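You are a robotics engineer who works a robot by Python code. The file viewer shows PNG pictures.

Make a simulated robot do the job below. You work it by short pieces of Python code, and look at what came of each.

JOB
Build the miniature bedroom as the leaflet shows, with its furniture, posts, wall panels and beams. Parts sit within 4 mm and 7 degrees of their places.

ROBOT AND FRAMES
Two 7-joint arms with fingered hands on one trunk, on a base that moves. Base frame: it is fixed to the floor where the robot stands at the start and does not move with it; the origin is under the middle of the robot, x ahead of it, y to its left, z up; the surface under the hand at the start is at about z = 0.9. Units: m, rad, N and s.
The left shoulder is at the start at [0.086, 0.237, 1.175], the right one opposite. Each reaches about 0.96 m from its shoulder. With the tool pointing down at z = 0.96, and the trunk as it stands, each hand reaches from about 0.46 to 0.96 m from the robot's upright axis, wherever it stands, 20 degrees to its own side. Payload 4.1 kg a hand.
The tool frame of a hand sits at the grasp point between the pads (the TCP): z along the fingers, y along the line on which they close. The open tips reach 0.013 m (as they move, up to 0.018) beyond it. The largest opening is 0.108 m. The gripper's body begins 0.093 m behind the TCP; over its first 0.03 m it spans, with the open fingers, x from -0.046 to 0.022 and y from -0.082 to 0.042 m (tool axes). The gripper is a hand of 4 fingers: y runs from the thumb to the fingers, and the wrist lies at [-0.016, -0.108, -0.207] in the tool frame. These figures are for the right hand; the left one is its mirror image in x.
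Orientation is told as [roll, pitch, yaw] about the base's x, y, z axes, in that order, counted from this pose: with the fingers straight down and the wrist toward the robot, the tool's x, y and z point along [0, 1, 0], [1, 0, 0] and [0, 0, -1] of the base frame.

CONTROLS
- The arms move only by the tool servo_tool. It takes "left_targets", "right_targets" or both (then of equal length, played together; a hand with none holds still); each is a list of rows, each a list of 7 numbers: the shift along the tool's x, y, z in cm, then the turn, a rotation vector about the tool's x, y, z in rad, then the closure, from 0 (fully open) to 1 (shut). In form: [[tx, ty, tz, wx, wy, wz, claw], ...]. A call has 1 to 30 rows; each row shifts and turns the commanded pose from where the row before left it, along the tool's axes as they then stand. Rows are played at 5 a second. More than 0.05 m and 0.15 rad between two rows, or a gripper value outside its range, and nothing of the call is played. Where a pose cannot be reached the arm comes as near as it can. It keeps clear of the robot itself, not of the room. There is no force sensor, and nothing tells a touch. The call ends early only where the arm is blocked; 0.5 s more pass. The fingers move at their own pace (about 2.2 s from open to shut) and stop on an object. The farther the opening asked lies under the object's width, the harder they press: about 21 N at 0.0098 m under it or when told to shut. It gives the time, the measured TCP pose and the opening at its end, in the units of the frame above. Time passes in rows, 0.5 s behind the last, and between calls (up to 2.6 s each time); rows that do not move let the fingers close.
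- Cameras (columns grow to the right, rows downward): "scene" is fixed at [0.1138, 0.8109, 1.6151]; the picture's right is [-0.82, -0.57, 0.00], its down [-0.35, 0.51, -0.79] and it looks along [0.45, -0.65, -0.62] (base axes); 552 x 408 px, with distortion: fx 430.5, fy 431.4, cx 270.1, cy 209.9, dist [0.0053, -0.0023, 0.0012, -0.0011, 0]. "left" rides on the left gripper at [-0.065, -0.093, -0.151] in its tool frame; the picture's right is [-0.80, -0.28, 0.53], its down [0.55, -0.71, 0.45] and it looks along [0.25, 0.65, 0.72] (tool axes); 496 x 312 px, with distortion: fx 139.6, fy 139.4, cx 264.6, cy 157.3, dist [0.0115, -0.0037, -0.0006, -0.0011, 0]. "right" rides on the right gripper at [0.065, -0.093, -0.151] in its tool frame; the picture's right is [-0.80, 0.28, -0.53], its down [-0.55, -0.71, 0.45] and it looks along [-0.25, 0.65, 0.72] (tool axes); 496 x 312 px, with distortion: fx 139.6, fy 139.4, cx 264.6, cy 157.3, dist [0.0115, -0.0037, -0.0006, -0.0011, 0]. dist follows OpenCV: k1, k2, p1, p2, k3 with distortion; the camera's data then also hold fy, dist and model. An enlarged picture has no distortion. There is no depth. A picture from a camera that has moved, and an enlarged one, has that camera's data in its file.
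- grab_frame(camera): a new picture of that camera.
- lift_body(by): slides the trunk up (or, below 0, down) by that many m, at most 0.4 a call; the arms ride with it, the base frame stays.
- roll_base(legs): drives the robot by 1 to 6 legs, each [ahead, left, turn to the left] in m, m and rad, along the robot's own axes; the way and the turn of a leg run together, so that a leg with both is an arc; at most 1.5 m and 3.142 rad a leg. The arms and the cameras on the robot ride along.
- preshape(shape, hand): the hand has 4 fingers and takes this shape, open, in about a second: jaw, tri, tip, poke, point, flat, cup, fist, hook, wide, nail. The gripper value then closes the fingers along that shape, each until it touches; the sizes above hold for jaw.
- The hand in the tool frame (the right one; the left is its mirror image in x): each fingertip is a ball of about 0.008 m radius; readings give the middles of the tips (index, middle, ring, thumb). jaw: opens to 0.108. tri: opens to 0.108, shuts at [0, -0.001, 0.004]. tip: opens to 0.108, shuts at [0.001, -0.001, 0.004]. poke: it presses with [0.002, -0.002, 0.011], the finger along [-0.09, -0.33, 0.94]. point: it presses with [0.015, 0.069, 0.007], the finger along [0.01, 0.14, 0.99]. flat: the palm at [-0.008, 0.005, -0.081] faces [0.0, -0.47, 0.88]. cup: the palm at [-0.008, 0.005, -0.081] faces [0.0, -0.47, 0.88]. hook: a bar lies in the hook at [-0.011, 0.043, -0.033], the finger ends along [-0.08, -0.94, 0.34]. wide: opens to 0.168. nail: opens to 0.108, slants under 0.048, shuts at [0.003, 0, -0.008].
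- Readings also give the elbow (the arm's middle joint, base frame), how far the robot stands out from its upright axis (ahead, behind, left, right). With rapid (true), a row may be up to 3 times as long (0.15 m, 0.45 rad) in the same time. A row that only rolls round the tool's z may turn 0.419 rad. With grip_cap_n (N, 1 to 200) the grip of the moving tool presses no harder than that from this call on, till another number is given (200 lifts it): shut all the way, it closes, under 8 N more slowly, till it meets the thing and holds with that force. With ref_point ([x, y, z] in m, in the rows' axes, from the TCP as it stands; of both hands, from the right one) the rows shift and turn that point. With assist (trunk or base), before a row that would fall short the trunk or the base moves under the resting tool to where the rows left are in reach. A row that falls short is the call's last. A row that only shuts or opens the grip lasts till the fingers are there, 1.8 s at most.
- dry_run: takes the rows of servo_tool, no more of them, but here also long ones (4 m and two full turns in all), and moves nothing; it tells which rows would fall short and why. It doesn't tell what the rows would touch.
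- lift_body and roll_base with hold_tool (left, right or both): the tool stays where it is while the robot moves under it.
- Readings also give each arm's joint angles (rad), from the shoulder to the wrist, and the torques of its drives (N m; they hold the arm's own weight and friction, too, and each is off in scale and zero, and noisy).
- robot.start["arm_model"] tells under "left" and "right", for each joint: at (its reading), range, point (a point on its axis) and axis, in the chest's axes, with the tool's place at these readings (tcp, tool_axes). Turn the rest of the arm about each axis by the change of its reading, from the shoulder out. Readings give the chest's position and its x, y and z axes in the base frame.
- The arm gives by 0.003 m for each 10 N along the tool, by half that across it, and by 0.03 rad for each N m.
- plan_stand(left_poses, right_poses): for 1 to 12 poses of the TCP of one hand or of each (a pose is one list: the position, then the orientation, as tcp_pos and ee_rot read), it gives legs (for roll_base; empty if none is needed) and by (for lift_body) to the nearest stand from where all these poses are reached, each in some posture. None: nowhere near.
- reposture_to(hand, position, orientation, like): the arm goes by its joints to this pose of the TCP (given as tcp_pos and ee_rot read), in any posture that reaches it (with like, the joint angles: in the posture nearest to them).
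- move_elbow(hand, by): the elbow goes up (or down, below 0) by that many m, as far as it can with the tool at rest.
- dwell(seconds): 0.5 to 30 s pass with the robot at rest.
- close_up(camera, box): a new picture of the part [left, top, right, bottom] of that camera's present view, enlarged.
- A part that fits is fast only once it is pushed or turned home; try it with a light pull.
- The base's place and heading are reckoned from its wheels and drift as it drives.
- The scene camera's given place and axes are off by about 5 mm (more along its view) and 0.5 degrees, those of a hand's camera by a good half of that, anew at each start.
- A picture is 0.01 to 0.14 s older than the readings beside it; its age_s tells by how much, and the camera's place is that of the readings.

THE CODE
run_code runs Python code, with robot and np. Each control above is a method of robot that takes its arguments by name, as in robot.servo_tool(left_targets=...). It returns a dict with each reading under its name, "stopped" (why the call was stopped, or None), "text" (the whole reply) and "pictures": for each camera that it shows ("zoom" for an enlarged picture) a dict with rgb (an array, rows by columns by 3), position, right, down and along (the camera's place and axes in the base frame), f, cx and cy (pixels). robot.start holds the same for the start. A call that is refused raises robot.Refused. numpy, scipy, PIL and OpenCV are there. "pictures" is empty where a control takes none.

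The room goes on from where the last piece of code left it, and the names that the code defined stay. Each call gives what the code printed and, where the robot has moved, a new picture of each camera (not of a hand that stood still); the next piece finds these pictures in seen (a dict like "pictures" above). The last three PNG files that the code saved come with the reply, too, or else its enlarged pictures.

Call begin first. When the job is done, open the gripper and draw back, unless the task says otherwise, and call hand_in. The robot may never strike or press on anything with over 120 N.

Request:
begin()

```text
The code runs in /workdir/runs/start0.
time_s: 0.0
left_tcp_pos: [0.5707, 0.3616, 1.1413]
left_ee_rot: [-0.001, 0.001, -0.001]
left_gripper_width: 0.1077
left_shape: jaw
left_fingertips: [[-0.0092, 0.0607, 0.0046], [0.0088, 0.062, 0.0041], [0.0279, 0.0617, 0.0008], [0.0062, -0.0605, 0.0018]]
left_joint angles: [0.846, 1.374, -0.284, 2.232, 1.307, -1.641, 0.937]
left_joint torques: [14.61, 12.99, 8.47, -1.47, -1.32, 0.44, -0.01]
left_elbow: [0.2484, 0.5834, 1.1743]
right_tcp_pos: [0.5077, -0.1211, 1.1353]
right_ee_rot: [-0.001, 0.0, 0.0]
right_gripper_width: 0.1078
right_shape: jaw
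right_fingertips: [[0.0089, 0.0609, 0.004], [-0.01, 0.0615, 0.0042], [-0.028, 0.0619, -0.0001], [-0.0069, -0.061, 0.0024]]
right_joint angles: [1.511, 1.028, -0.806, 2.107, -1.829, 1.794, -1.834]
right_joint torques: [18.86, 6.11, 9.04, -0.46, 0.14, -0.41, -0.21]
right_elbow: [0.3945, -0.4588, 1.2601]
trunk travel left (down, up): [-0.675, 0.265]
robot x, y, heading: [-0.0025, 0.0006, -0.001]
stands out: [0.652, 0.289, 0.665, 0.535]
chest position: [0.0034, 0.0001, 1.1681]
chest axes: [[1.0, 0.0, -0.0037], [0.0, 1.0, -0.0008], [0.0037, 0.0008, 1.0]]
at 0 s; pictures: scene, right, left
```

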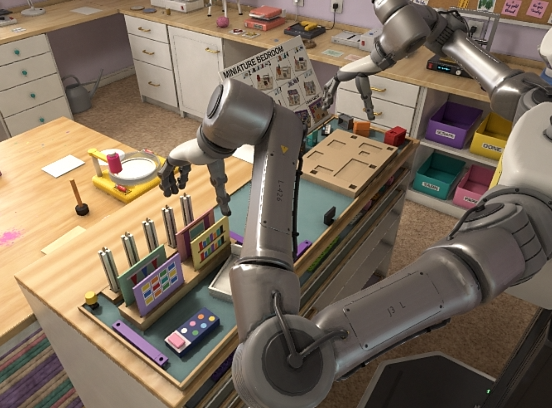

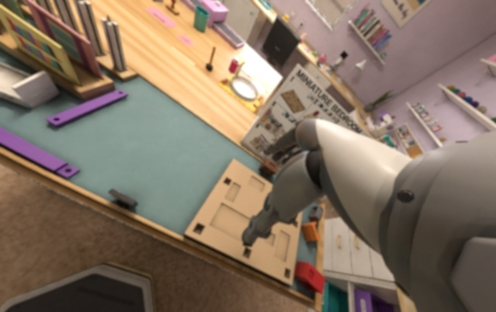

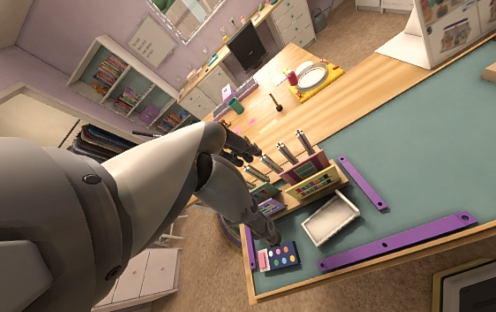

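```python
print(robot.start.keys())
print(robot.start['arm_model'])
r=robot.close_up(camera='scene', box=[215,35,335,135])
print(r['text'])
r=robot.close_up(camera='scene', box=[290,100,420,200])
r=robot.close_up(camera='scene', box=[70,180,270,390])
```

```text
dict_keys(['stopped', 'text', 'time_s', 'left_tcp_pos', 'left_ee_rot', 'left_gripper_width', 'left_shape', 'left_fingertips', 'left_joint angles', 'left_joint torques', 'left_elbow', 'right_tcp_pos', 'right_ee_rot', 'right_gripper_width', 'right_shape', 'right_fingertips', 'right_joint angles', 'right_joint torques', 'right_elbow', 'trunk travel left (down, up)', 'robot x, y, heading', 'stands out', 'chest position', 'chest axes', 'pictures', 'arm_model'])
{'left': {'at': [0.84579, 1.37427, -0.28449, 2.23175, 1.30638, -1.64113, 0.93637], 'range': [[-1.15192, 2.96706], [-0.40143, 2.56563], [-2.56563, 2.56563], [0.03491, 2.51327], [-2.86234, 2.86234], [-2.00713, 2.00713], [-3.00197, 3.00197]], 'point': [[0.0656, 0.1647, 0.0007], [0.0819, 0.2361, 0.0078], [0.1229, 0.3433, 0.0032], [0.2443, 0.5843, 0.0081], [0.3143, 0.517, 0.0604], [0.452, 0.3752, 0.1852], [0.4854, 0.3753, 0.1415]], 'axis': [[0.0011, -0.9551, -0.2963], [0.6604, -0.2218, 0.7174], [-0.3567, -0.9334, 0.0399], [0.4489, -0.2087, -0.8689], [-0.4278, 0.8035, -0.4139], [-0.64, -0.5926, -0.489], [-0.6066, -0.0009, 0.795]], 'slides': [False, False, False, False, False, False, False], 'tcp': [0.5615, 0.3592, -0.0211], 'tool_axes': [[-0.0005, 1.0, 0.0007], [1.0, 0.0005, 0.006], [0.006, 0.0007, -1.0]]}, 'right': {'at': [1.51093, 1.02887, -0.80634, 2.10626, -1.82945, 1.7935, -1.83382], 'range': [[-1.15192, 2.96706], [-0.40143, 2.56563], [-2.56563, 2.56563], [0.03491, 2.51327], [-2.86234, 2.86234], [-2.00713, 2.00713], [-3.00197, 3.00197]], 'point': [[0.0656, -0.1666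, 0.0004], [0.0873, -0.2342, 0.02], [0.1727, -0.3088, 0.0379], [0.3885, -0.4605, 0.0949], [0.4242, -0.3672, 0.1416], [0.3892, -0.1389, 0.1774], [0.4226, -0.1389, 0.1337]], 'axis': [[-0.0011, -0.9556, 0.2947], [-0.0563, -0.2942, -0.9541], [0.7441, -0.6496, 0.1564], [-0.4202, -0.2729, 0.8654], [0.0671, 0.9417, 0.3296], [-0.7674, 0.2598, -0.5862], [0.6072, 0.0003, -0.7946]], 'slides': [False, False, False, False, False, False, False], 'tcp': [0.4988, -0.1226, -0.0289], 'tool_axes': [[-0.0004, 1.0, 0.0001], [1.0, 0.0004, 0.0067], [0.0067, 0.0001, -1.0]]}}
4.11 times; it has an f, cx and cy of its own
at 0 s; pictures: 002_zoom.png, 003_zoom.png, 004_zoom.png
```

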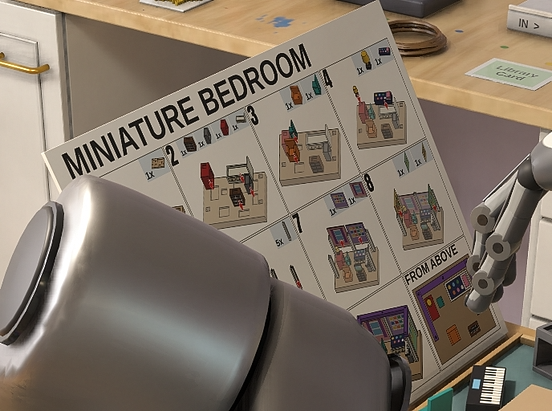

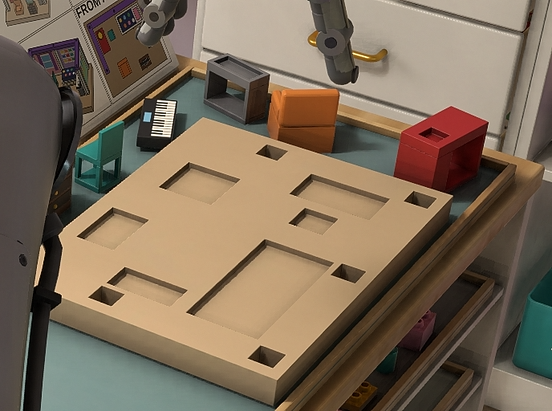

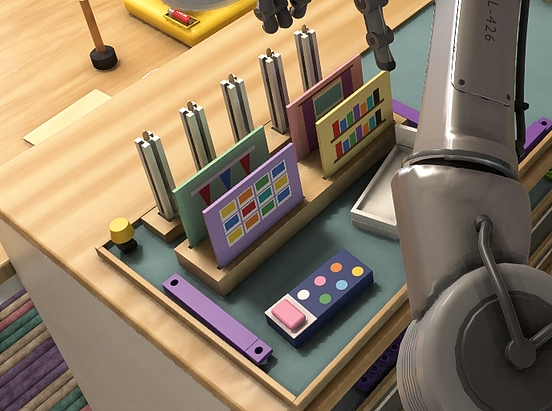

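```python
import numpy as np, cv2, time, pickle
from scipy.spatial.transform import Rotation as Rot
from PIL import Image
np.set_printoptions(precision=4, suppress=True, linewidth=160)
R0=np.array([[0,1,0],[1,0,0],[0,0,-1.]]).T
def rpy2R(e): return Rot.from_euler('xyz',e).as_matrix()@R0
def R2rpy(R): return Rot.from_matrix(R@R0.T).as_euler('xyz')
ST={'last':robot.start}
def upd(r):
    if 'left_tcp_pos' in r: ST['last']=r
    return r
def pose(h):
    r=ST['last']; return np.array(r[h+'_tcp_pos']), rpy2R(r[h+'_ee_rot'])
def zoom(cam,box):
    r=robot.close_up(camera=cam,box=[int(b) for b in box]); return r['pictures']['zoom']
def save(p,name,scale=1):
    im=p['rgb'] if isinstance(p,dict) else p
    im=Image.fromarray(np.asarray(im).astype(np.uint8))
    if scale!=1: im=im.resize((int(im.width*scale),int(im.height*scale)),Image.LANCZOS)
    im.save(name)
print({k:(v if k!='rgb' else v.shape) for k,v in robot.start['pictures']['right'].items()})
z=zoom('right',[235,60,375,170]); print({k:(v if k!='rgb' else v.shape) for k,v in z.items()})
z=zoom('right',[170,150,340,300])
z=zoom('left',[230,120,400,290])
```

```text
{'position': array([ 0.4162, -0.0558,  1.2879]), 'right': array([ 0.2829, -0.7964,  0.5344]), 'down': array([-0.7057, -0.5501, -0.4464]), 'along': array([ 0.6496, -0.2509, -0.7177]), 'f': 139.6, 'cx': 264.6, 'cy': 157.3, 'fy': 139.4, 'dist': array([ 0.0115, -0.0037, -0.0006, -0.0011,  0.    ]), 'model': 'radial', 'age_s': 0.108, 'rgb': (312, 496, 3)}
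{'position': array([ 0.4162, -0.0558,  1.2879]), 'right': array([ 0.2829, -0.7964,  0.5344]), 'down': array([-0.7057, -0.5501, -0.4464]), 'along': array([ 0.6496, -0.2509, -0.7177]), 'f': 396.9, 'cx': 133.5, 'cy': 275.2, 'age_s': 0.108, 'rgb': (312, 496, 3)}
at 0 s; pictures: 005_zoom.png, 006_zoom.png, 007_zoom.png
```

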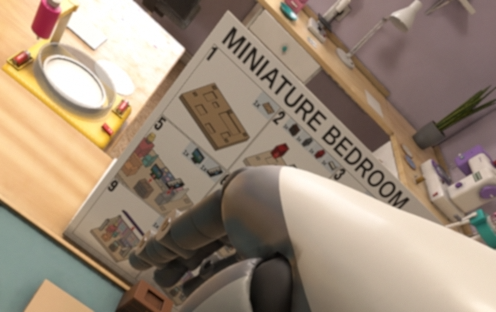

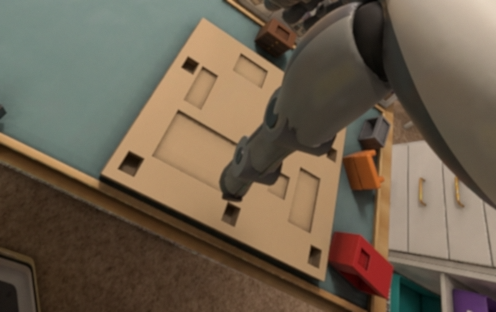

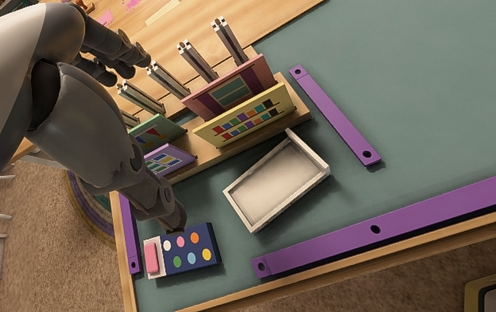

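```python
def ray(c,u,v):
    if 'dist' in c and c.get('dist') is not None:
        K=np.array([[c['f'],0,c['cx']],[0,c.get('fy',c['f']),c['cy']],[0,0,1]])
        x,y=cv2.undistortPoints(np.array([[[u,v]]],float),K,np.array(c['dist'],float))[0,0]
    else:
        x=(u-c['cx'])/c['f']; y=(v-c['cy'])/c['f']
    d=np.array(c['along'])+x*np.array(c['right'])+y*np.array(c['down'])
    return np.array(c['position']), d/np.linalg.norm(d)
def bp(c,u,v,z):
    o,d=ray(c,u,v); return o+d*(z-o[2])/d[2]
def proj(c,P):
    P=np.atleast_2d(P)-np.array(c['position'])
    X=np.stack([P@np.array(c['right']),P@np.array(c['down']),P@np.array(c['along'])],1)
    K=np.array([[c['f'],0,c['cx']],[0,c.get('fy',c['f']),c['cy']],[0,0,1]])
    d=np.array(c['dist'],float) if c.get('dist') is not None else np.zeros(5)
    uv,_=cv2.projectPoints(X,np.zeros(3),np.zeros(3),K,d)
    return uv[:,0,:]
def tri(obs):
    A=np.zeros((3,3)); b=np.zeros(3); rs=[]
    for c,u,v in obs:
        o,d=ray(c,u,v); M=np.eye(3)-np.outer(d,d); A+=M; b+=M@o; rs.append((o,M))
    P=np.linalg.solve(A,b)
    return P,[round(float(np.linalg.norm(M@(P-o)))*1000,2) for o,M in rs]
S0=robot.start['pictures']['scene']
for n,(u,v) in dict(trayNL=(184,388),trayFL=(79,306),trayNR=(419,141),tableFL=(14,277),plate1=(355,196),leafTL=(219,72),leafTR=(303,35)).items():
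    print(n,bp(S0,u,v,0.9))
CL={'left':0.0,'right':0.0}
def mkrows(p0,Ra,p1,Rb,c0,c1,step=0.03,astep=0.12,nmin=1):
    rv=Rot.from_matrix(Ra.T@Rb).as_rotvec()
    n=max(nmin,int(np.ceil(np.linalg.norm(p1-p0)/step-1e-9)),int(np.ceil(np.linalg.norm(rv)/astep-1e-9)))
    rows=[]; R=Ra.copy(); dR=Rot.from_rotvec(rv/n).as_matrix()
    for i in range(n):
        t=R.T@((p1-p0)/n)*100
        rows.append([*map(float,t),*map(float,rv/n),float(c0+(c1-c0)*(i+1)/n)])
        R=R@dR
    return rows
def dry(h,p,R):
    p0,Ra=pose(h)
    rows=mkrows(p0,Ra,np.array(p,float),R,CL[h],CL[h],0.045,0.14)
    if len(rows)>30: rows=mkrows(p0,Ra,np.array(p,float),R,CL[h],CL[h],10,10,nmin=30)
    return robot.dry_run(**{h+'_targets':rows})['text']
print(dry('left',[0.35,0.75,1.15],rpy2R([0,0,0.9])))
print(dry('left',[0.15,0.8,1.1],rpy2R([0,0,1.2])))
```

```text
trayNL [0.4678 0.5624 0.9   ]
trayFL [0.7755 0.5526 0.9   ]
trayNR [ 0.4273 -0.5378  0.9   ]
tableFL [0.9655 0.583  0.9   ]
plate1 [ 0.4686 -0.1284  0.9   ]
leafTL [ 1.3946 -0.6469  0.9   ]
leafTR [ 1.3711 -1.3486  0.9   ]
every row is in reach
left fingertips at the last pose, as now bent (base frame): [[0.392, 0.791, 1.148], [0.378, 0.803, 1.148], [0.364, 0.814, 1.152], [0.304, 0.705, 1.15]]
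every row is in reach
left fingertips at the last pose, as now bent (base frame): [[0.178, 0.852, 1.098], [0.16, 0.859, 1.098], [0.143, 0.866, 1.102], [0.119, 0.744, 1.1]]
at 0 s; pictures: scene
```

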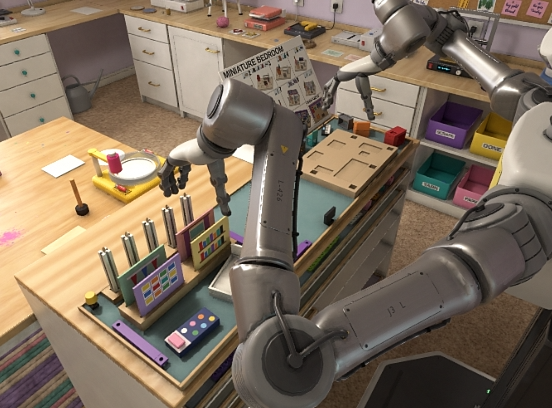

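```python
CMD={}
def play(h,rows,**kw):
    r=None
    for i in range(0,len(rows),30):
        r=upd(robot.servo_tool(**{h+'_targets':rows[i:i+30]},**kw))
        if r['stopped']:
            print('STOPPED',r['stopped']); break
    return r
def move(h,p=None,R=None,claw=None,step=0.03,astep=0.12,nmin=1,verbose=True,**kw):
    p0,Ra=pose(h)
    p1=p0 if p is None else np.array(p,float); Rb=Ra if R is None else R
    c1=CL[h] if claw is None else claw
    rows=mkrows(p0,Ra,p1,Rb,CL[h],c1,step,astep,nmin)
    r=play(h,rows,**kw); CL[h]=c1
    q,Rq=pose(h)
    if verbose: print(h,'at',q,'err mm',(q-p1)*1000,'rot err',Rot.from_matrix(Rq@Rb.T).as_rotvec(),'w',r[h+'_gripper_width'],'t',r['time_s'])
    return r
r=move('left',[0.36,0.70,1.14],rpy2R([0,0,0.8]))
print(r['text'])
```

```text
left at [0.3578 0.6974 1.141 ] err mm [-2.2 -2.6  1. ] rot err [-0.0014  0.0014  0.003 ] w 0.1077 t 4.0
time_s: 4.0
left_tcp_pos: [0.3578, 0.6974, 1.141]
left_ee_rot: [0.0, 0.002, 0.803]
left_gripper_width: 0.1077
left_shape: jaw
left_fingertips: [[-0.0092, 0.0607, 0.0046], [0.0088, 0.062, 0.0041], [0.0279, 0.0617, 0.0008], [0.0062, -0.0605, 0.0018]]
left_joint angles: [-0.466, 1.363, 1.037, 2.075, 1.148, -1.78, 0.852]
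left_joint torques: [3.27, 19.88, 8.11, 0.05, -1.18, 0.46, -0.01]
left_elbow: [0.0015, 0.614, 1.1336]
right_tcp_pos: [0.5077, -0.1212, 1.1353]
right_ee_rot: [-0.001, 0.002, 0.0]
right_gripper_width: 0.1078
right_shape: jaw
right_fingertips: [[0.0089, 0.0609, 0.004], [-0.01, 0.0615, 0.0042], [-0.028, 0.0619, -0.0001], [-0.0069, -0.061, 0.0024]]
right_joint angles: [1.499, 1.03, -0.812, 2.112, -1.84, 1.785, -1.833]
right_joint torques: [18.85, 6.49, 9.16, -0.29, 0.14, -0.47, -0.24]
right_elbow: [0.394, -0.4611, 1.2657]
left joints allow a turn about the tool's z of: [2.618, -1.047]
trunk travel left (down, up): [-0.675, 0.265]
robot x, y, heading: [-0.0025, 0.0006, -0.001]
stands out: [0.589, 0.289, 0.776, 0.535]
chest position: [0.0041, 0.0021, 1.1743]
chest axes: [[1.0, 0.0001, -0.0026], [-0.0001, 1.0, -0.0014], [0.0026, 0.0014, 1.0]]
at 4 s; pictures: scene, left
```

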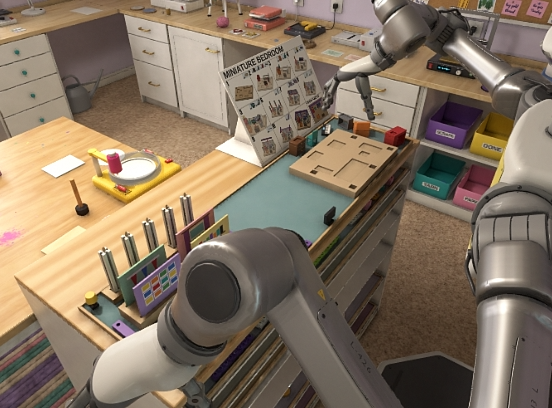

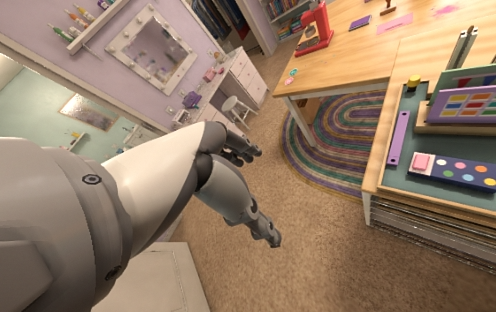

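```python
z=zoom('scene',[210,35,340,170]); save(z,'a.png',2)
z=zoom('scene',[220,55,290,125]); save(z,'b.png',2)
z=zoom('scene',[240,95,330,165]); save(z,'c.png',2)
```

```text
at 4 s; pictures: a.png, b.png, c.png
```

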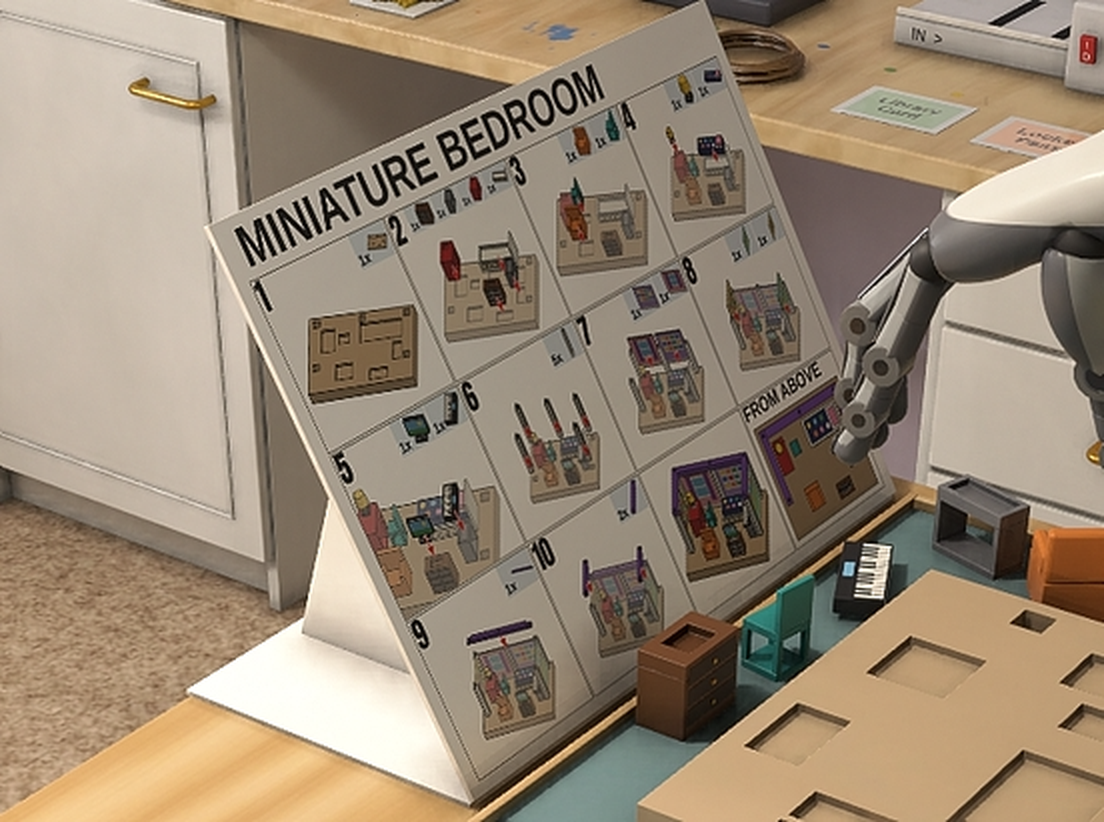

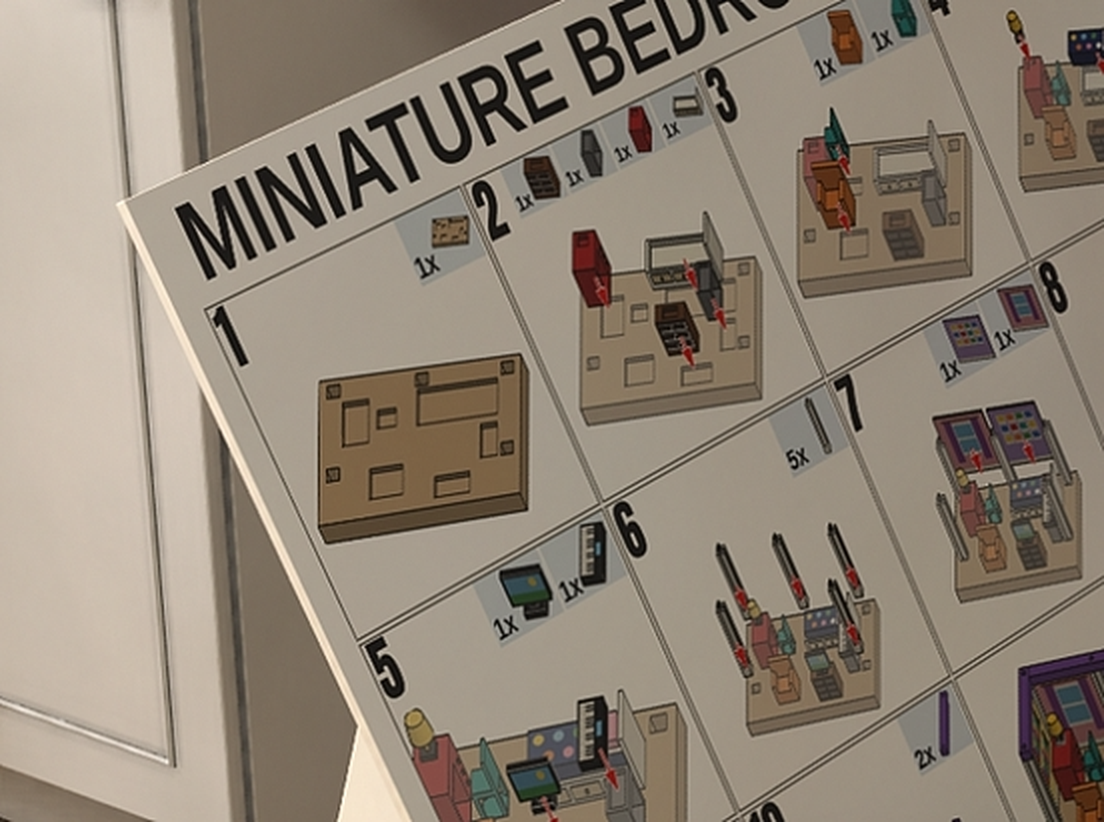

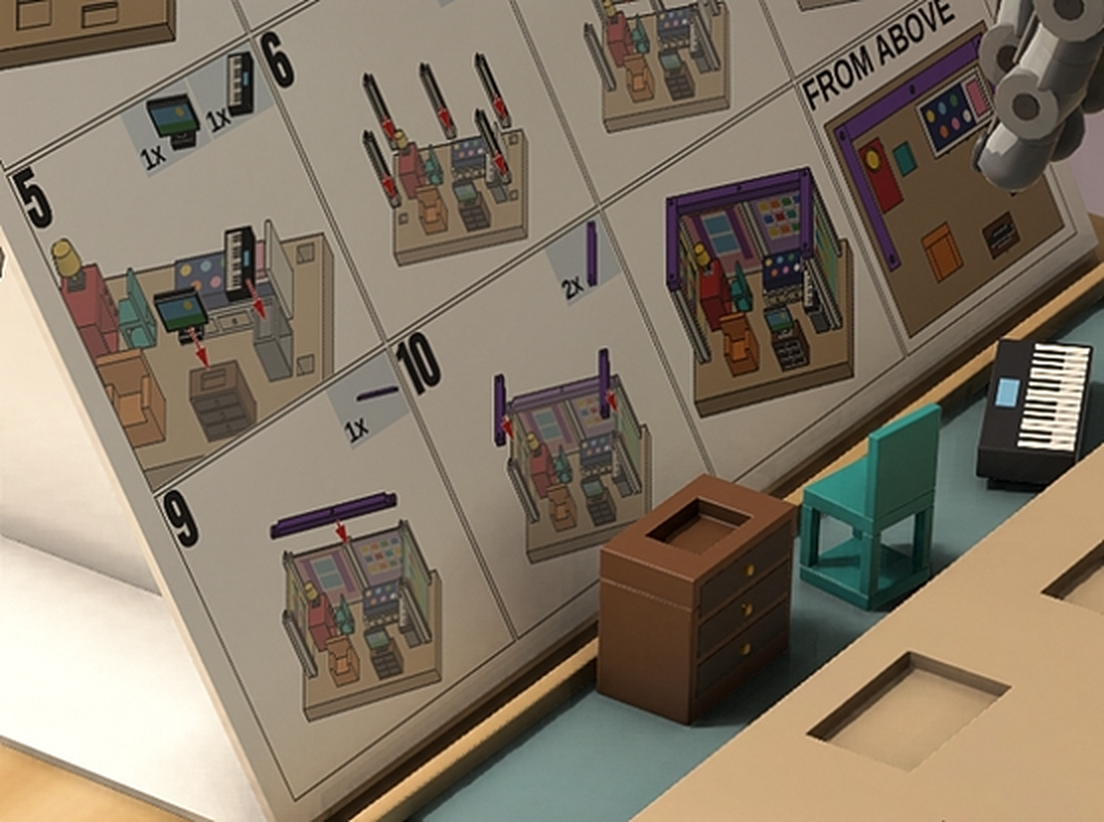

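```python
r=move('left',[0.12,0.82,1.05],rpy2R([0,0,1.2]))
print(r['left_elbow'])
r=move('right',[0.42,-0.40,1.2],rpy2R([0,0,-0.3]))
```

```text
left at [0.122  0.8215 1.0496] err mm [ 2.   1.5 -0.4] rot err [ 0.0008 -0.0089  0.001 ] w 0.1077 t 6.4
[-0.148, 0.539, 1.0607]
right at [ 0.4178 -0.3996  1.2015] err mm [-2.2  0.4  1.5] rot err [ 0.0058 -0.0049  0.002 ] w 0.1078 t 8.9
at 9 s; pictures: scene, right, left
```

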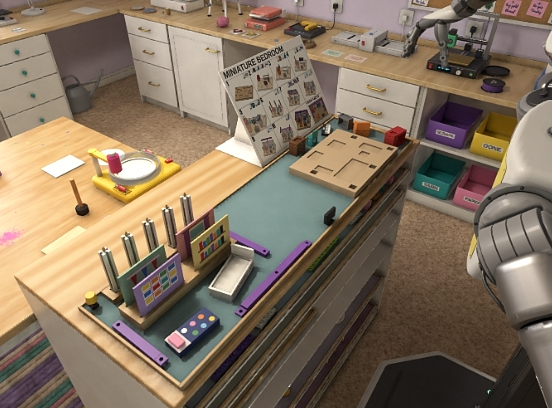

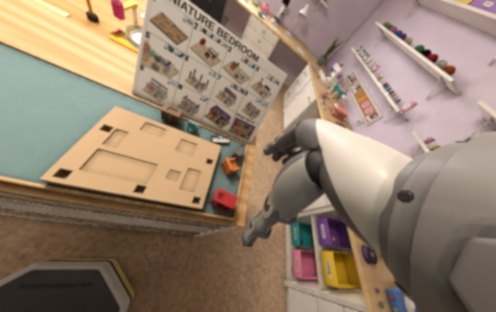

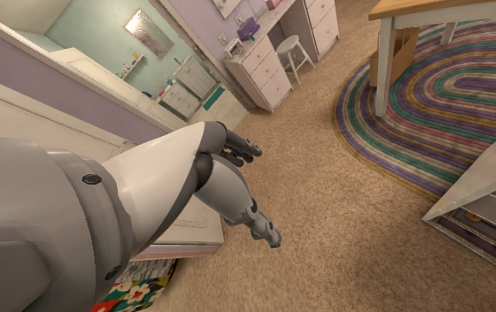

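```python
PIC={}
def Z(name,cam,box,scale=2,show=True):
    z=zoom(cam,box); PIC[name]=z
    if show: save(z,name+'.png',scale)
    return z
PIC['S1']=seen['scene']; PIC['R1']=seen['right']
Z('s_left','scene',[75,250,235,390]);Z('s_mid','scene',[160,190,345,320]);Z('s_plate','scene',[280,105,420,205]);
```

```text
at 9 s; pictures: s_left.png, s_mid.png, s_plate.png
```

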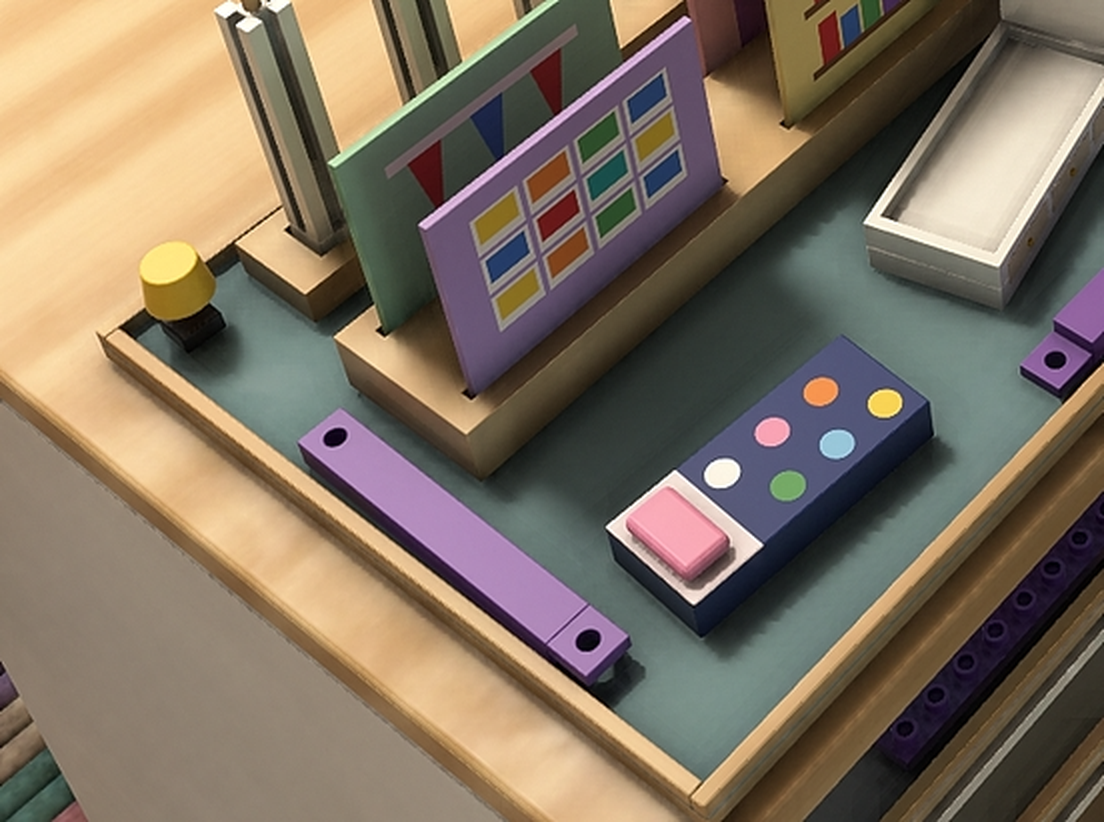

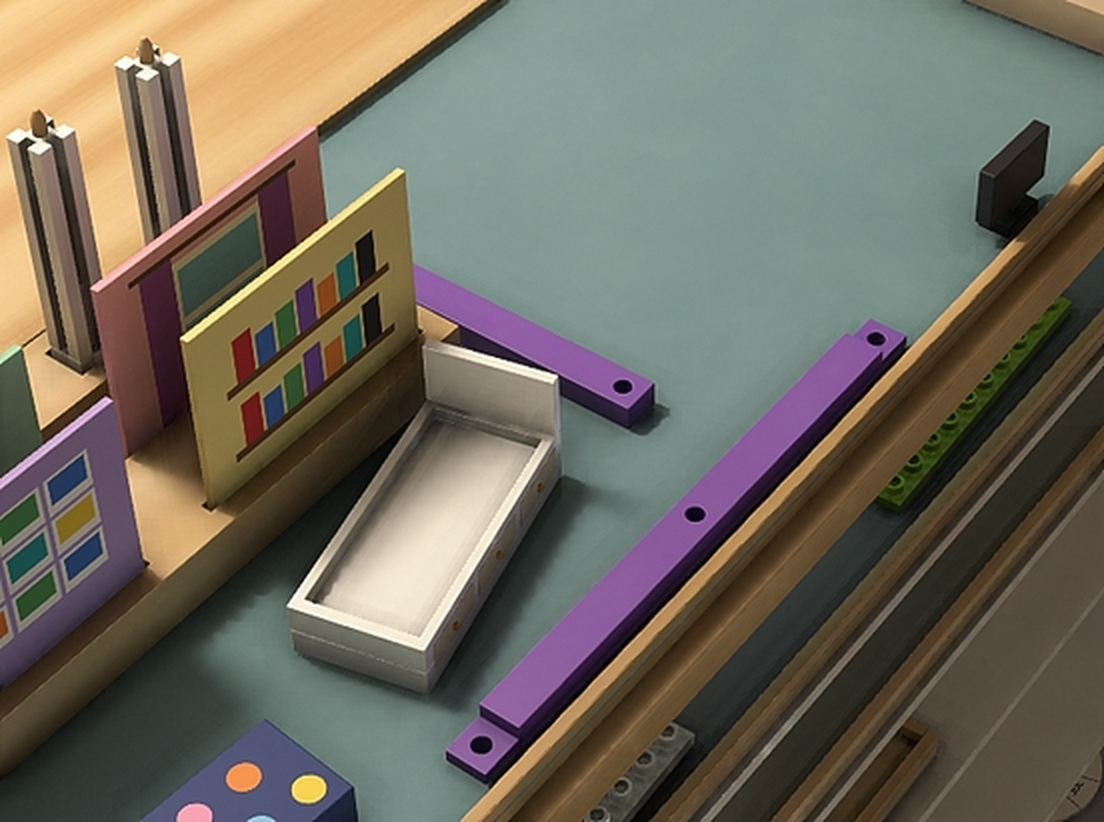

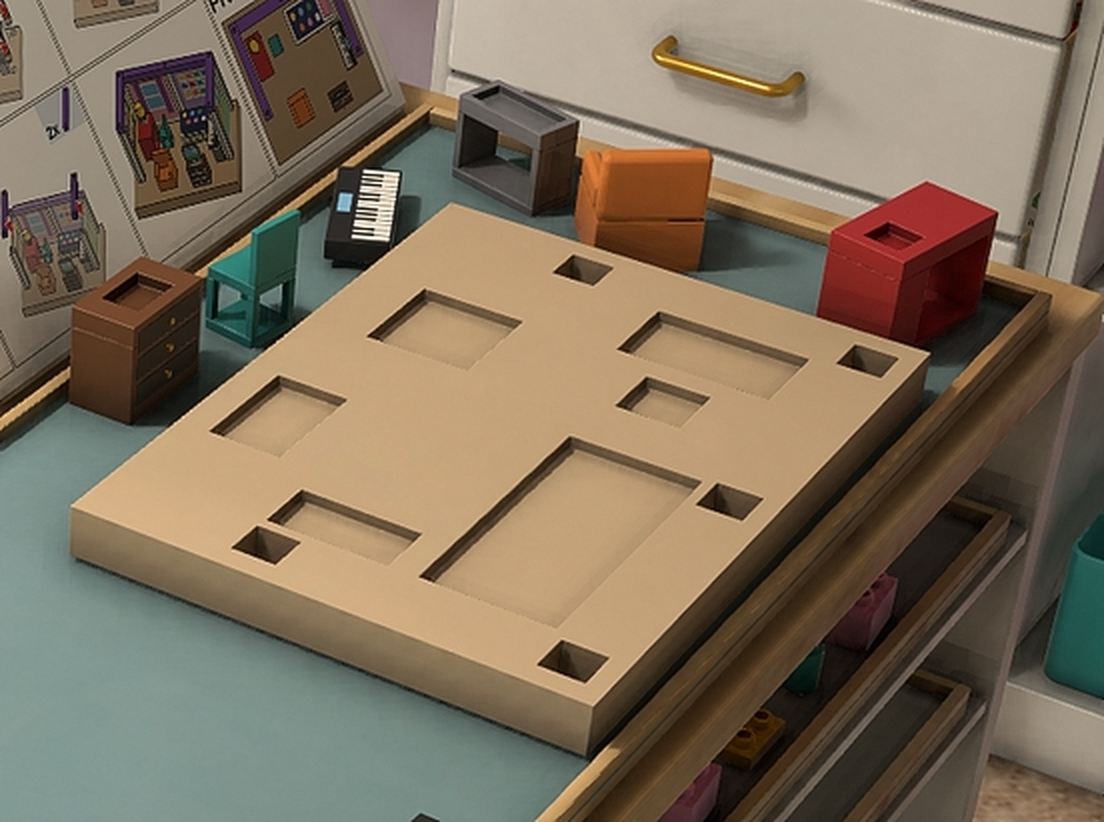

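```python
Z('r_leaf','right',[120,0,300,150]);Z('r_plate','right',[30,90,260,230]);Z('s_leaf','scene',[210,35,340,170]);
```

```text
at 9 s; pictures: r_leaf.png, r_plate.png, s_leaf.png
```

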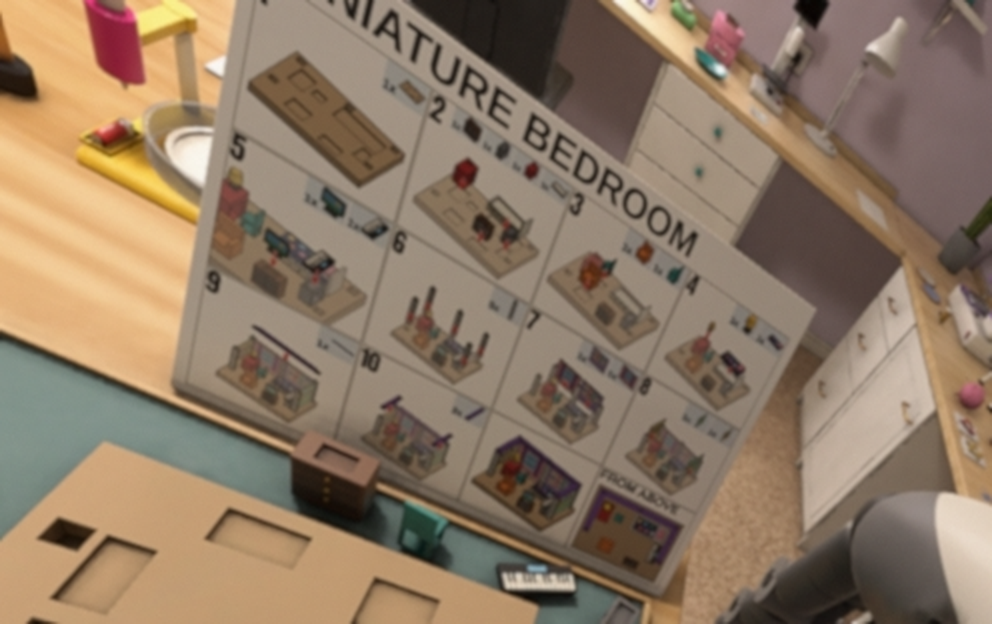

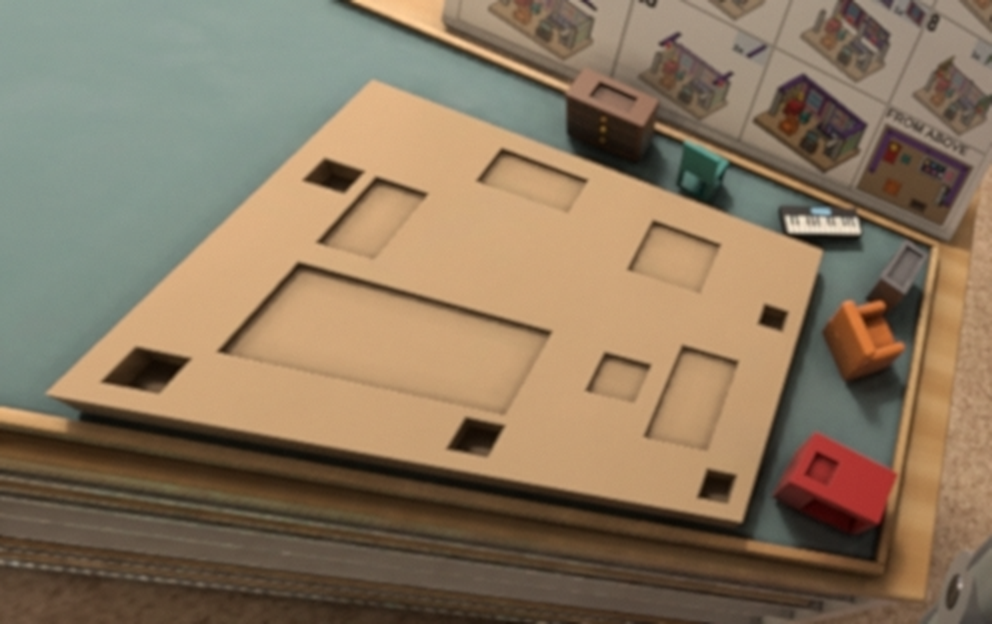

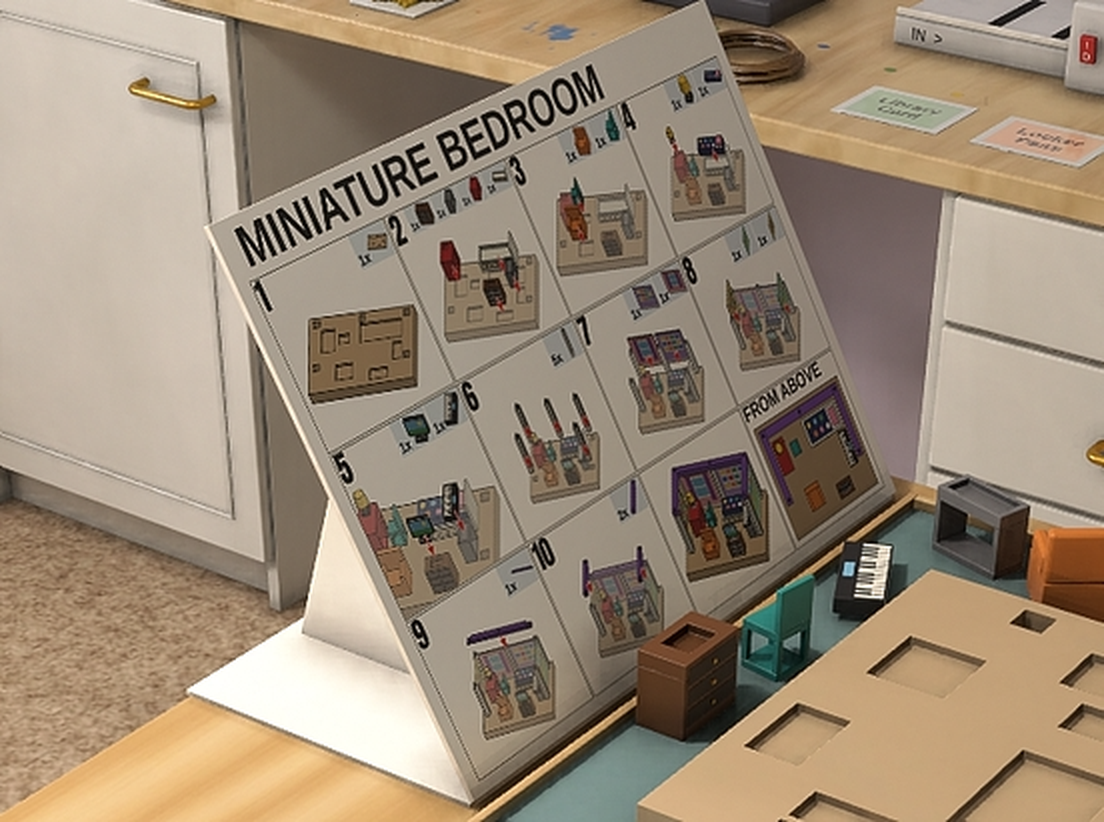

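```python
def T(*obs,s=2):
    return tri([(PIC[n],(u+0.5)/s-0.5,(v+0.5)/s-0.5) for n,u,v in obs])
print('leaf BL',T(('s_leaf',474,800),('r_leaf',178,391)))
print('leaf TR',T(('s_leaf',702,2),('r_leaf',815,308)))
print('leaf BR',T(('s_leaf',893,490),('r_leaf',673,600)))
print('plate FL',T(('s_plate',72,505),('r_plate',374,80)))
print('plate FR',T(('s_plate',451,204),('r_plate',822,252)))
print('plate NL',T(('s_plate',592,703),('r_plate',48,394)))
print('plate NR',T(('s_plate',929,350),('r_plate',742,521)))
print('hole NL',T(('s_plate',572,661),('r_plate',147,369)))
print('hole NM',T(('s_plate',729,501),('r_plate',476,437)))
print('hole NR',T(('s_plate',867,360),('r_plate',716,486)))
print('hole FL',T(('s_plate',266,544),('r_plate',334,175)))
print('hole FR',T(('s_plate',583,270),('r_plate',773,317)))
```

```text
leaf BL (array([ 0.7521, -0.0862,  0.9114]), [7.28, 7.28])
leaf TR (array([ 0.8922, -0.5048,  1.1703]), [5.99, 5.99])
leaf BR (array([ 0.7452, -0.5137,  0.9092]), [8.29, 8.29])
plate FL (array([ 0.6609, -0.0918,  0.9409]), [6.03, 6.03])
plate FR (array([ 0.6514, -0.3755,  0.9437]), [7.55, 7.55])
plate NL (array([ 0.4484, -0.0877,  0.9423]), [6.03, 6.03])
plate NR (array([ 0.4391, -0.3677,  0.9499]), [6.27, 6.27])
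hole NL (array([ 0.4653, -0.1064,  0.9421]), [5.69, 5.69])
hole NM (array([ 0.4611, -0.2285,  0.9448]), [6.1, 6.1])
hole NR (array([ 0.4566, -0.3484,  0.9486]), [6.25, 6.25])
hole FL (array([ 0.5884, -0.109 ,  0.9418]), [6.15, 6.15])
hole FR (array([ 0.5801, -0.3532,  0.9458]), [6.84, 6.84])
at 9 s; pictures: none, as the robot has not moved
```

```python
r=move('right',[0.33,-0.58,1.2],rpy2R([0,0,-0.6]))
r=move('left',[0.36,0.70,1.16],rpy2R([0,0,0.8]))
r=move('left',[0.55,0.35,1.16],rpy2R([0,0,0.0]))
print(dry('left',[0.62,-0.08,1.10],rpy2R([0,-0.3,-0.1])))
```

```text
right at [ 0.33   -0.5787  1.2001] err mm [0.  1.3 0.1] rot err [-0.0042 -0.0008 -0.003 ] w 0.1078 t 10.8
left at [0.3597 0.7013 1.1604] err mm [-0.3  1.3  0.4] rot err [-0.0036  0.0049 -0.002 ] w 0.1077 t 13.8
left at [0.5491 0.3509 1.1585] err mm [-0.9  0.9 -1.5] rot err [ 0.005  0.002 -0.003] w 0.1077 t 17.2
left hand would fall short: row 5, 6, 7, 8, 9, 10 (row 5: joint 1, 2 at its end (1 is at the shoulder); short by 0.008 m and 0.0 rad; another posture of the arm reaches the last pose; with assist the robot looks for a place from which the rows are in reach)
left fingertips at the last pose, as now bent (base frame): [[0.681, -0.095, 1.117], [0.683, -0.077, 1.117], [0.684, -0.059, 1.121], [0.566, -0.068, 1.082]]
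at 17 s; pictures: scene, right, left
```

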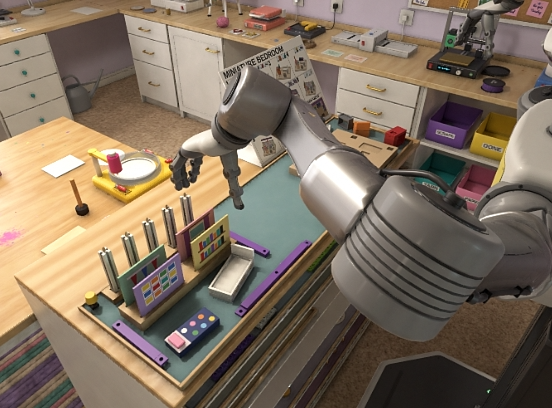

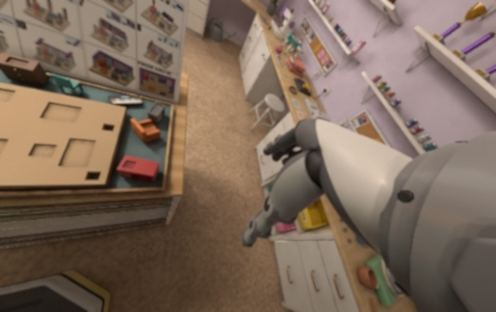

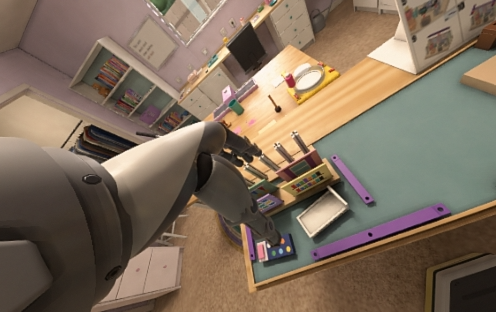

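```python
AM=robot.start['arm_model']
def fk(h,q,full=False):
    m=AM[h]; R=np.eye(3); t=np.zeros(3); pts=[]; axs=[]
    for i in range(7):
        a=np.array(m['axis'][i]); a=a/np.linalg.norm(a); p=np.array(m['point'][i])
        pts.append(R@p+t); axs.append(R@a)
        Ri=Rot.from_rotvec(a*(q[i]-m['at'][i])).as_matrix()
        t=t+R@(p-Ri@p); R=R@Ri
    P=R@np.array(m['tcp'])+t; Rt=R@np.array(m['tool_axes']).T
    return (P,Rt,np.array(pts),np.array(axs)) if full else (P,Rt)
def chest():
    r=ST['last']; return np.array(r['chest position']), np.array(r['chest axes']).T
for h in ('left','right'):
    r=ST['last']; q=r[h+'_joint angles']; P,Rt,pts,_=fk(h,q,True); c,Rc=chest()
    print(h,q,c+Rc@P,pose(h)[0],Rot.from_matrix(Rc@Rt@pose(h)[1].T).as_rotvec(),c+Rc@pts[3],r[h+'_elbow'])
print(r['text'])
print(np.array(AM['left']['range']))
```

```text
left [-0.604, 2.161, 0.853, 2.199, 1.548, -0.991, 1.028] [0.5433 0.3503 1.162 ] [0.5491 0.3509 1.1585] [-0.0011 -0.0043  0.0021] [0.1456 0.5523 1.3782] [0.1515, 0.5484, 1.3759]
right [1.344, 2.473, -1.134, 1.976, -1.374, 1.216, -2.606] [ 0.3264 -0.5798  1.2005] [ 0.331  -0.5782  1.199 ] [-0.0008 -0.0032 -0.0002] [-0.0982 -0.5356  1.3418] [-0.0923, -0.5355, 1.3438]
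time_s: 17.2
left_tcp_pos: [0.5491, 0.3509, 1.1585]
left_ee_rot: [0.005, 0.002, -0.003]
left_gripper_width: 0.1077
left_shape: jaw
left_fingertips: [[-0.0092, 0.0607, 0.0046], [0.0088, 0.062, 0.0041], [0.0279, 0.0617, 0.0008], [0.0062, -0.0605, 0.0018]]
left_joint angles: [-0.604, 2.161, 0.853, 2.199, 1.548, -0.991, 1.028]
left_joint torques: [10.49, 8.57, 8.49, -5.01, -1.43, 0.46, 0.04]
left_elbow: [0.1515, 0.5484, 1.3759]
right_tcp_pos: [0.331, -0.5782, 1.199]
right_ee_rot: [-0.003, -0.003, -0.603]
right_gripper_width: 0.1078
right_shape: jaw
right_fingertips: [[0.0089, 0.0609, 0.004], [-0.01, 0.0615, 0.0042], [-0.028, 0.0619, -0.0001], [-0.0069, -0.061, 0.0024]]
right_joint angles: [1.344, 2.473, -1.134, 1.976, -1.374, 1.216, -2.606]
right_joint torques: [-0.07, 3.79, 9.33, -2.08, 0.62, -0.86, -0.19]
right_elbow: [-0.0923, -0.5355, 1.3438]
left joints allow a turn about the tool's z of: [2.269, -1.745]
trunk travel left (down, up): [-0.681, 0.259]
robot x, y, heading: [-0.0025, 0.0006, -0.001]
stands out: [0.63, 0.289, 0.638, 0.652]
chest position: [0.0007, -0.0, 1.1741]
chest axes: [[1.0, 0.0, -0.0013], [0.0, 1.0, 0.0001], [0.0013, -0.0001, 1.0]]
[[-1.1519  2.9671]
 [-0.4014  2.5656]
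 [-2.5656  2.5656]
 [ 0.0349  2.5133]
 [-2.8623  2.8623]
 [-2.0071  2.0071]
 [-3.002   3.002 ]]
at 17 s; pictures: none, as the robot has not moved
```

```python
def _rod(a,th):
    K=np.array([[0,-a[2],a[1]],[a[2],0,-a[0]],[-a[1],a[0],0]]); return np.eye(3)+np.sin(th)*K+(1-np.cos(th))*K@K
_A={h:np.array(AM[h]['axis'])/np.linalg.norm(AM[h]['axis'],axis=1)[:,None] for h in AM}
_P={h:np.array(AM[h]['point']) for h in AM}; _AT={h:np.array(AM[h]['at']) for h in AM}; RG=np.array(AM['left']['range'])
def fk(h,q,full=False):
    R=np.eye(3); t=np.zeros(3); pts=[]; axs=[]
    for i in range(7):
        a=_A[h][i]; p=_P[h][i]; pts.append(R@p+t); axs.append(R@a)
        Ri=_rod(a,q[i]-_AT[h][i]); t=t+R@(p-Ri@p); R=R@Ri
    P=R@np.array(AM[h]['tcp'])+t; Rt=R@np.array(AM[h]['tool_axes']).T
    return (P,Rt,np.array(pts),np.array(axs)) if full else (P,Rt)
def ik1(h,pc,Rc_,q0,iters=80,center=0.0):
    q=np.array(q0,float); mid=RG.mean(1); half=(RG[:,1]-RG[:,0])/2
    for it in range(iters):
        P,Rt,pts,axs=fk(h,q,True)
        e=np.r_[pc-P,0.3*Rot.from_matrix(Rc_@Rt.T).as_rotvec()]
        J=np.vstack([np.cross(axs,P-pts).T,0.3*axs.T])
        Jp=J.T@np.linalg.inv(J@J.T+1e-4*np.eye(6)); dq=Jp@e
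        if center and it<iters-10:
            x=(q-mid)/half; g=-np.sign(x)*np.abs(x)**7; dq+=(np.eye(7)-Jp@J)@g*center
        n=np.abs(dq).max()
        if n>0.3: dq*=0.3/n
        q=np.clip(q+dq,RG[:,0],RG[:,1])
        if not center and np.linalg.norm(e)<1e-5: break
    P,Rt,pts,axs=fk(h,q,True); e=np.r_[pc-P,0.3*Rot.from_matrix(Rc_@Rt.T).as_rotvec()]
    return q,np.linalg.norm(e),pts
def margin(q): return float(np.min(np.minimum(q-RG[:,0],RG[:,1]-q)))
def iks(h,p,R,c=None,Rc=None,n=10,seed=0):
    if c is None: c,Rc=chest()
    if Rc is None: Rc=np.eye(3)
    pc=Rc.T@(np.array(p)-c); Rl=Rc.T@R; rng=np.random.default_rng(seed); out=[]
    seeds=[np.array(ST['last'][h+'_joint angles']),_AT[h]]+[_AT[h]+rng.normal(0,0.8,7) for _ in range(n)]
    for s in seeds:
        q,e,pts=ik1(h,pc,Rl,np.clip(s,RG[:,0],RG[:,1]),60,0.3)
        if e<1e-3 and not any(np.abs(q-o[1]).max()<0.25 for o in out): out.append((round(margin(q),2),q,c+Rc@pts[3]))
    return sorted(out,key=lambda o:-o[0])
t=time.time()
for e in ([0,-0.3,-0.1],[0,-0.3,-0.5],[0,0,-0.5]):
    for o in iks('left',[0.62,-0.08,1.10],rpy2R(e)): print(e,o)
print(time.time()-t)
```

```text
[0, -0.3, -0.1] (0.45, array([ 1.8071,  0.6229, -1.5483,  2.0656,  0.8118, -1.4496,  1.8754]), array([0.4497, 0.2917, 1.3127]))
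[0, -0.3, -0.5] (0.43, array([ 1.4545,  0.667 , -1.1895,  2.0848,  0.7039, -1.3047,  1.3073]), array([0.4547, 0.3469, 1.1971]))
[0, -0.3, -0.5] (0.42, array([ 1.7268,  0.7647, -1.5261,  2.0946,  0.7314, -1.0645,  1.5486]), array([0.4394, 0.351 , 1.2965]))
[0, 0, -0.5] (0.61, array([ 1.6612,  0.6551, -1.2692,  1.9073,  1.1705, -1.2755,  1.1883]), array([0.4549, 0.3188, 1.2703]))
[0, 0, -0.5] (0.6, array([ 1.8991,  0.7057, -1.574 ,  1.9172,  1.272 , -1.0114,  1.2853]), array([0.4313, 0.3116, 1.3515]))
0.8860349655151367
at 17 s; pictures: none, as the robot has not moved
```

```python
def repost(h,p,R,like=None):
    kw={} if like is None else {'like':[float(x) for x in like]}
    r=upd(robot.reposture_to(hand=h,position=[float(x) for x in p],orientation=[float(x) for x in R2rpy(R)],**kw))
    print('repost',r['stopped'],pose(h)[0],r[h+'_joint angles'],r[h+'_elbow'],r['time_s']); return r
R=rpy2R([0,-0.2,-0.3]); p=[0.58,0.12,1.18]
o=iks('left',p,R); print(o)
repost('left',p,R,o[0][1])
r=move('left',[0.62,-0.08,1.10],rpy2R([0,-0.3,-0.3])); print(r['left_joint angles'])
```

```text
[(0.17, array([ 1.5285,  1.195 , -1.0502,  2.3441,  1.1276, -1.3447,  1.2788]), array([0.3491, 0.4997, 1.2833])), (0.16, array([ 1.8546,  1.2834, -1.4717,  2.352 ,  1.133 , -1.1032,  1.3797]), array([0.3147, 0.4971, 1.358 ])), (0.01, array([-0.7828,  2.5541,  1.079 ,  2.2163,  1.2232, -0.7512,  1.4253]), array([0.2465, 0.451 , 1.4324]))]
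repost None [0.5808 0.1205 1.1797] [1.506, 1.189, -1.004, 2.361, 1.131, -1.379, 1.283] [0.3535, 0.5022, 1.2736] 22.0
left at [ 0.6192 -0.0798  1.0993] err mm [-0.8  0.2 -0.7] rot err [0.0075 0.0113 0.0002] w 0.1077 t 24.1
[1.545, 0.628, -1.267, 2.101, 0.7, -1.482, 1.536]
at 24 s; pictures: scene, left
```

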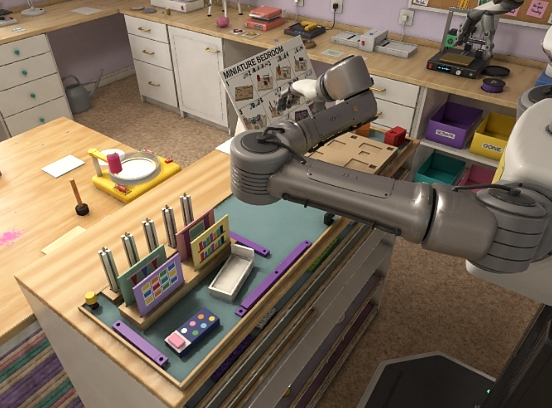

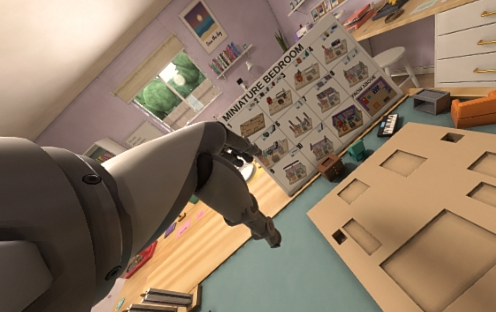

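```python
def rectify(c,O,U,V,w,h,res):
    # O origin (top-left), U right, V down (unit), w,h metres, res px/m
    W,H=int(w*res),int(h*res); gx,gy=np.meshgrid((np.arange(W)+.5)/res,(np.arange(H)+.5)/res)
    P=np.array(O)+gx[...,None]*np.array(U)+gy[...,None]*np.array(V)
    Q=P-np.array(c['position']); z=Q@np.array(c['along'])
    u=c['f']*(Q@np.array(c['right']))/z+c['cx']; v=c['f']*(Q@np.array(c['down']))/z+c['cy']
    im=cv2.remap(c['rgb'],u.astype(np.float32),v.astype(np.float32),cv2.INTER_CUBIC)
    m=(u>0)&(v>0)&(u<c['rgb'].shape[1]-1)&(v<c['rgb'].shape[0]-1)&(z>0)
    return im,m
PIC['L2']=seen['left']
Z('l2a','left',[215,10,410,200])
Z('l2b','left',[315,75,398,127])
Z('l2c','left',[300,100,496,312])
```

```text
at 24 s; pictures: l2a.png, l2b.png, l2c.png
```

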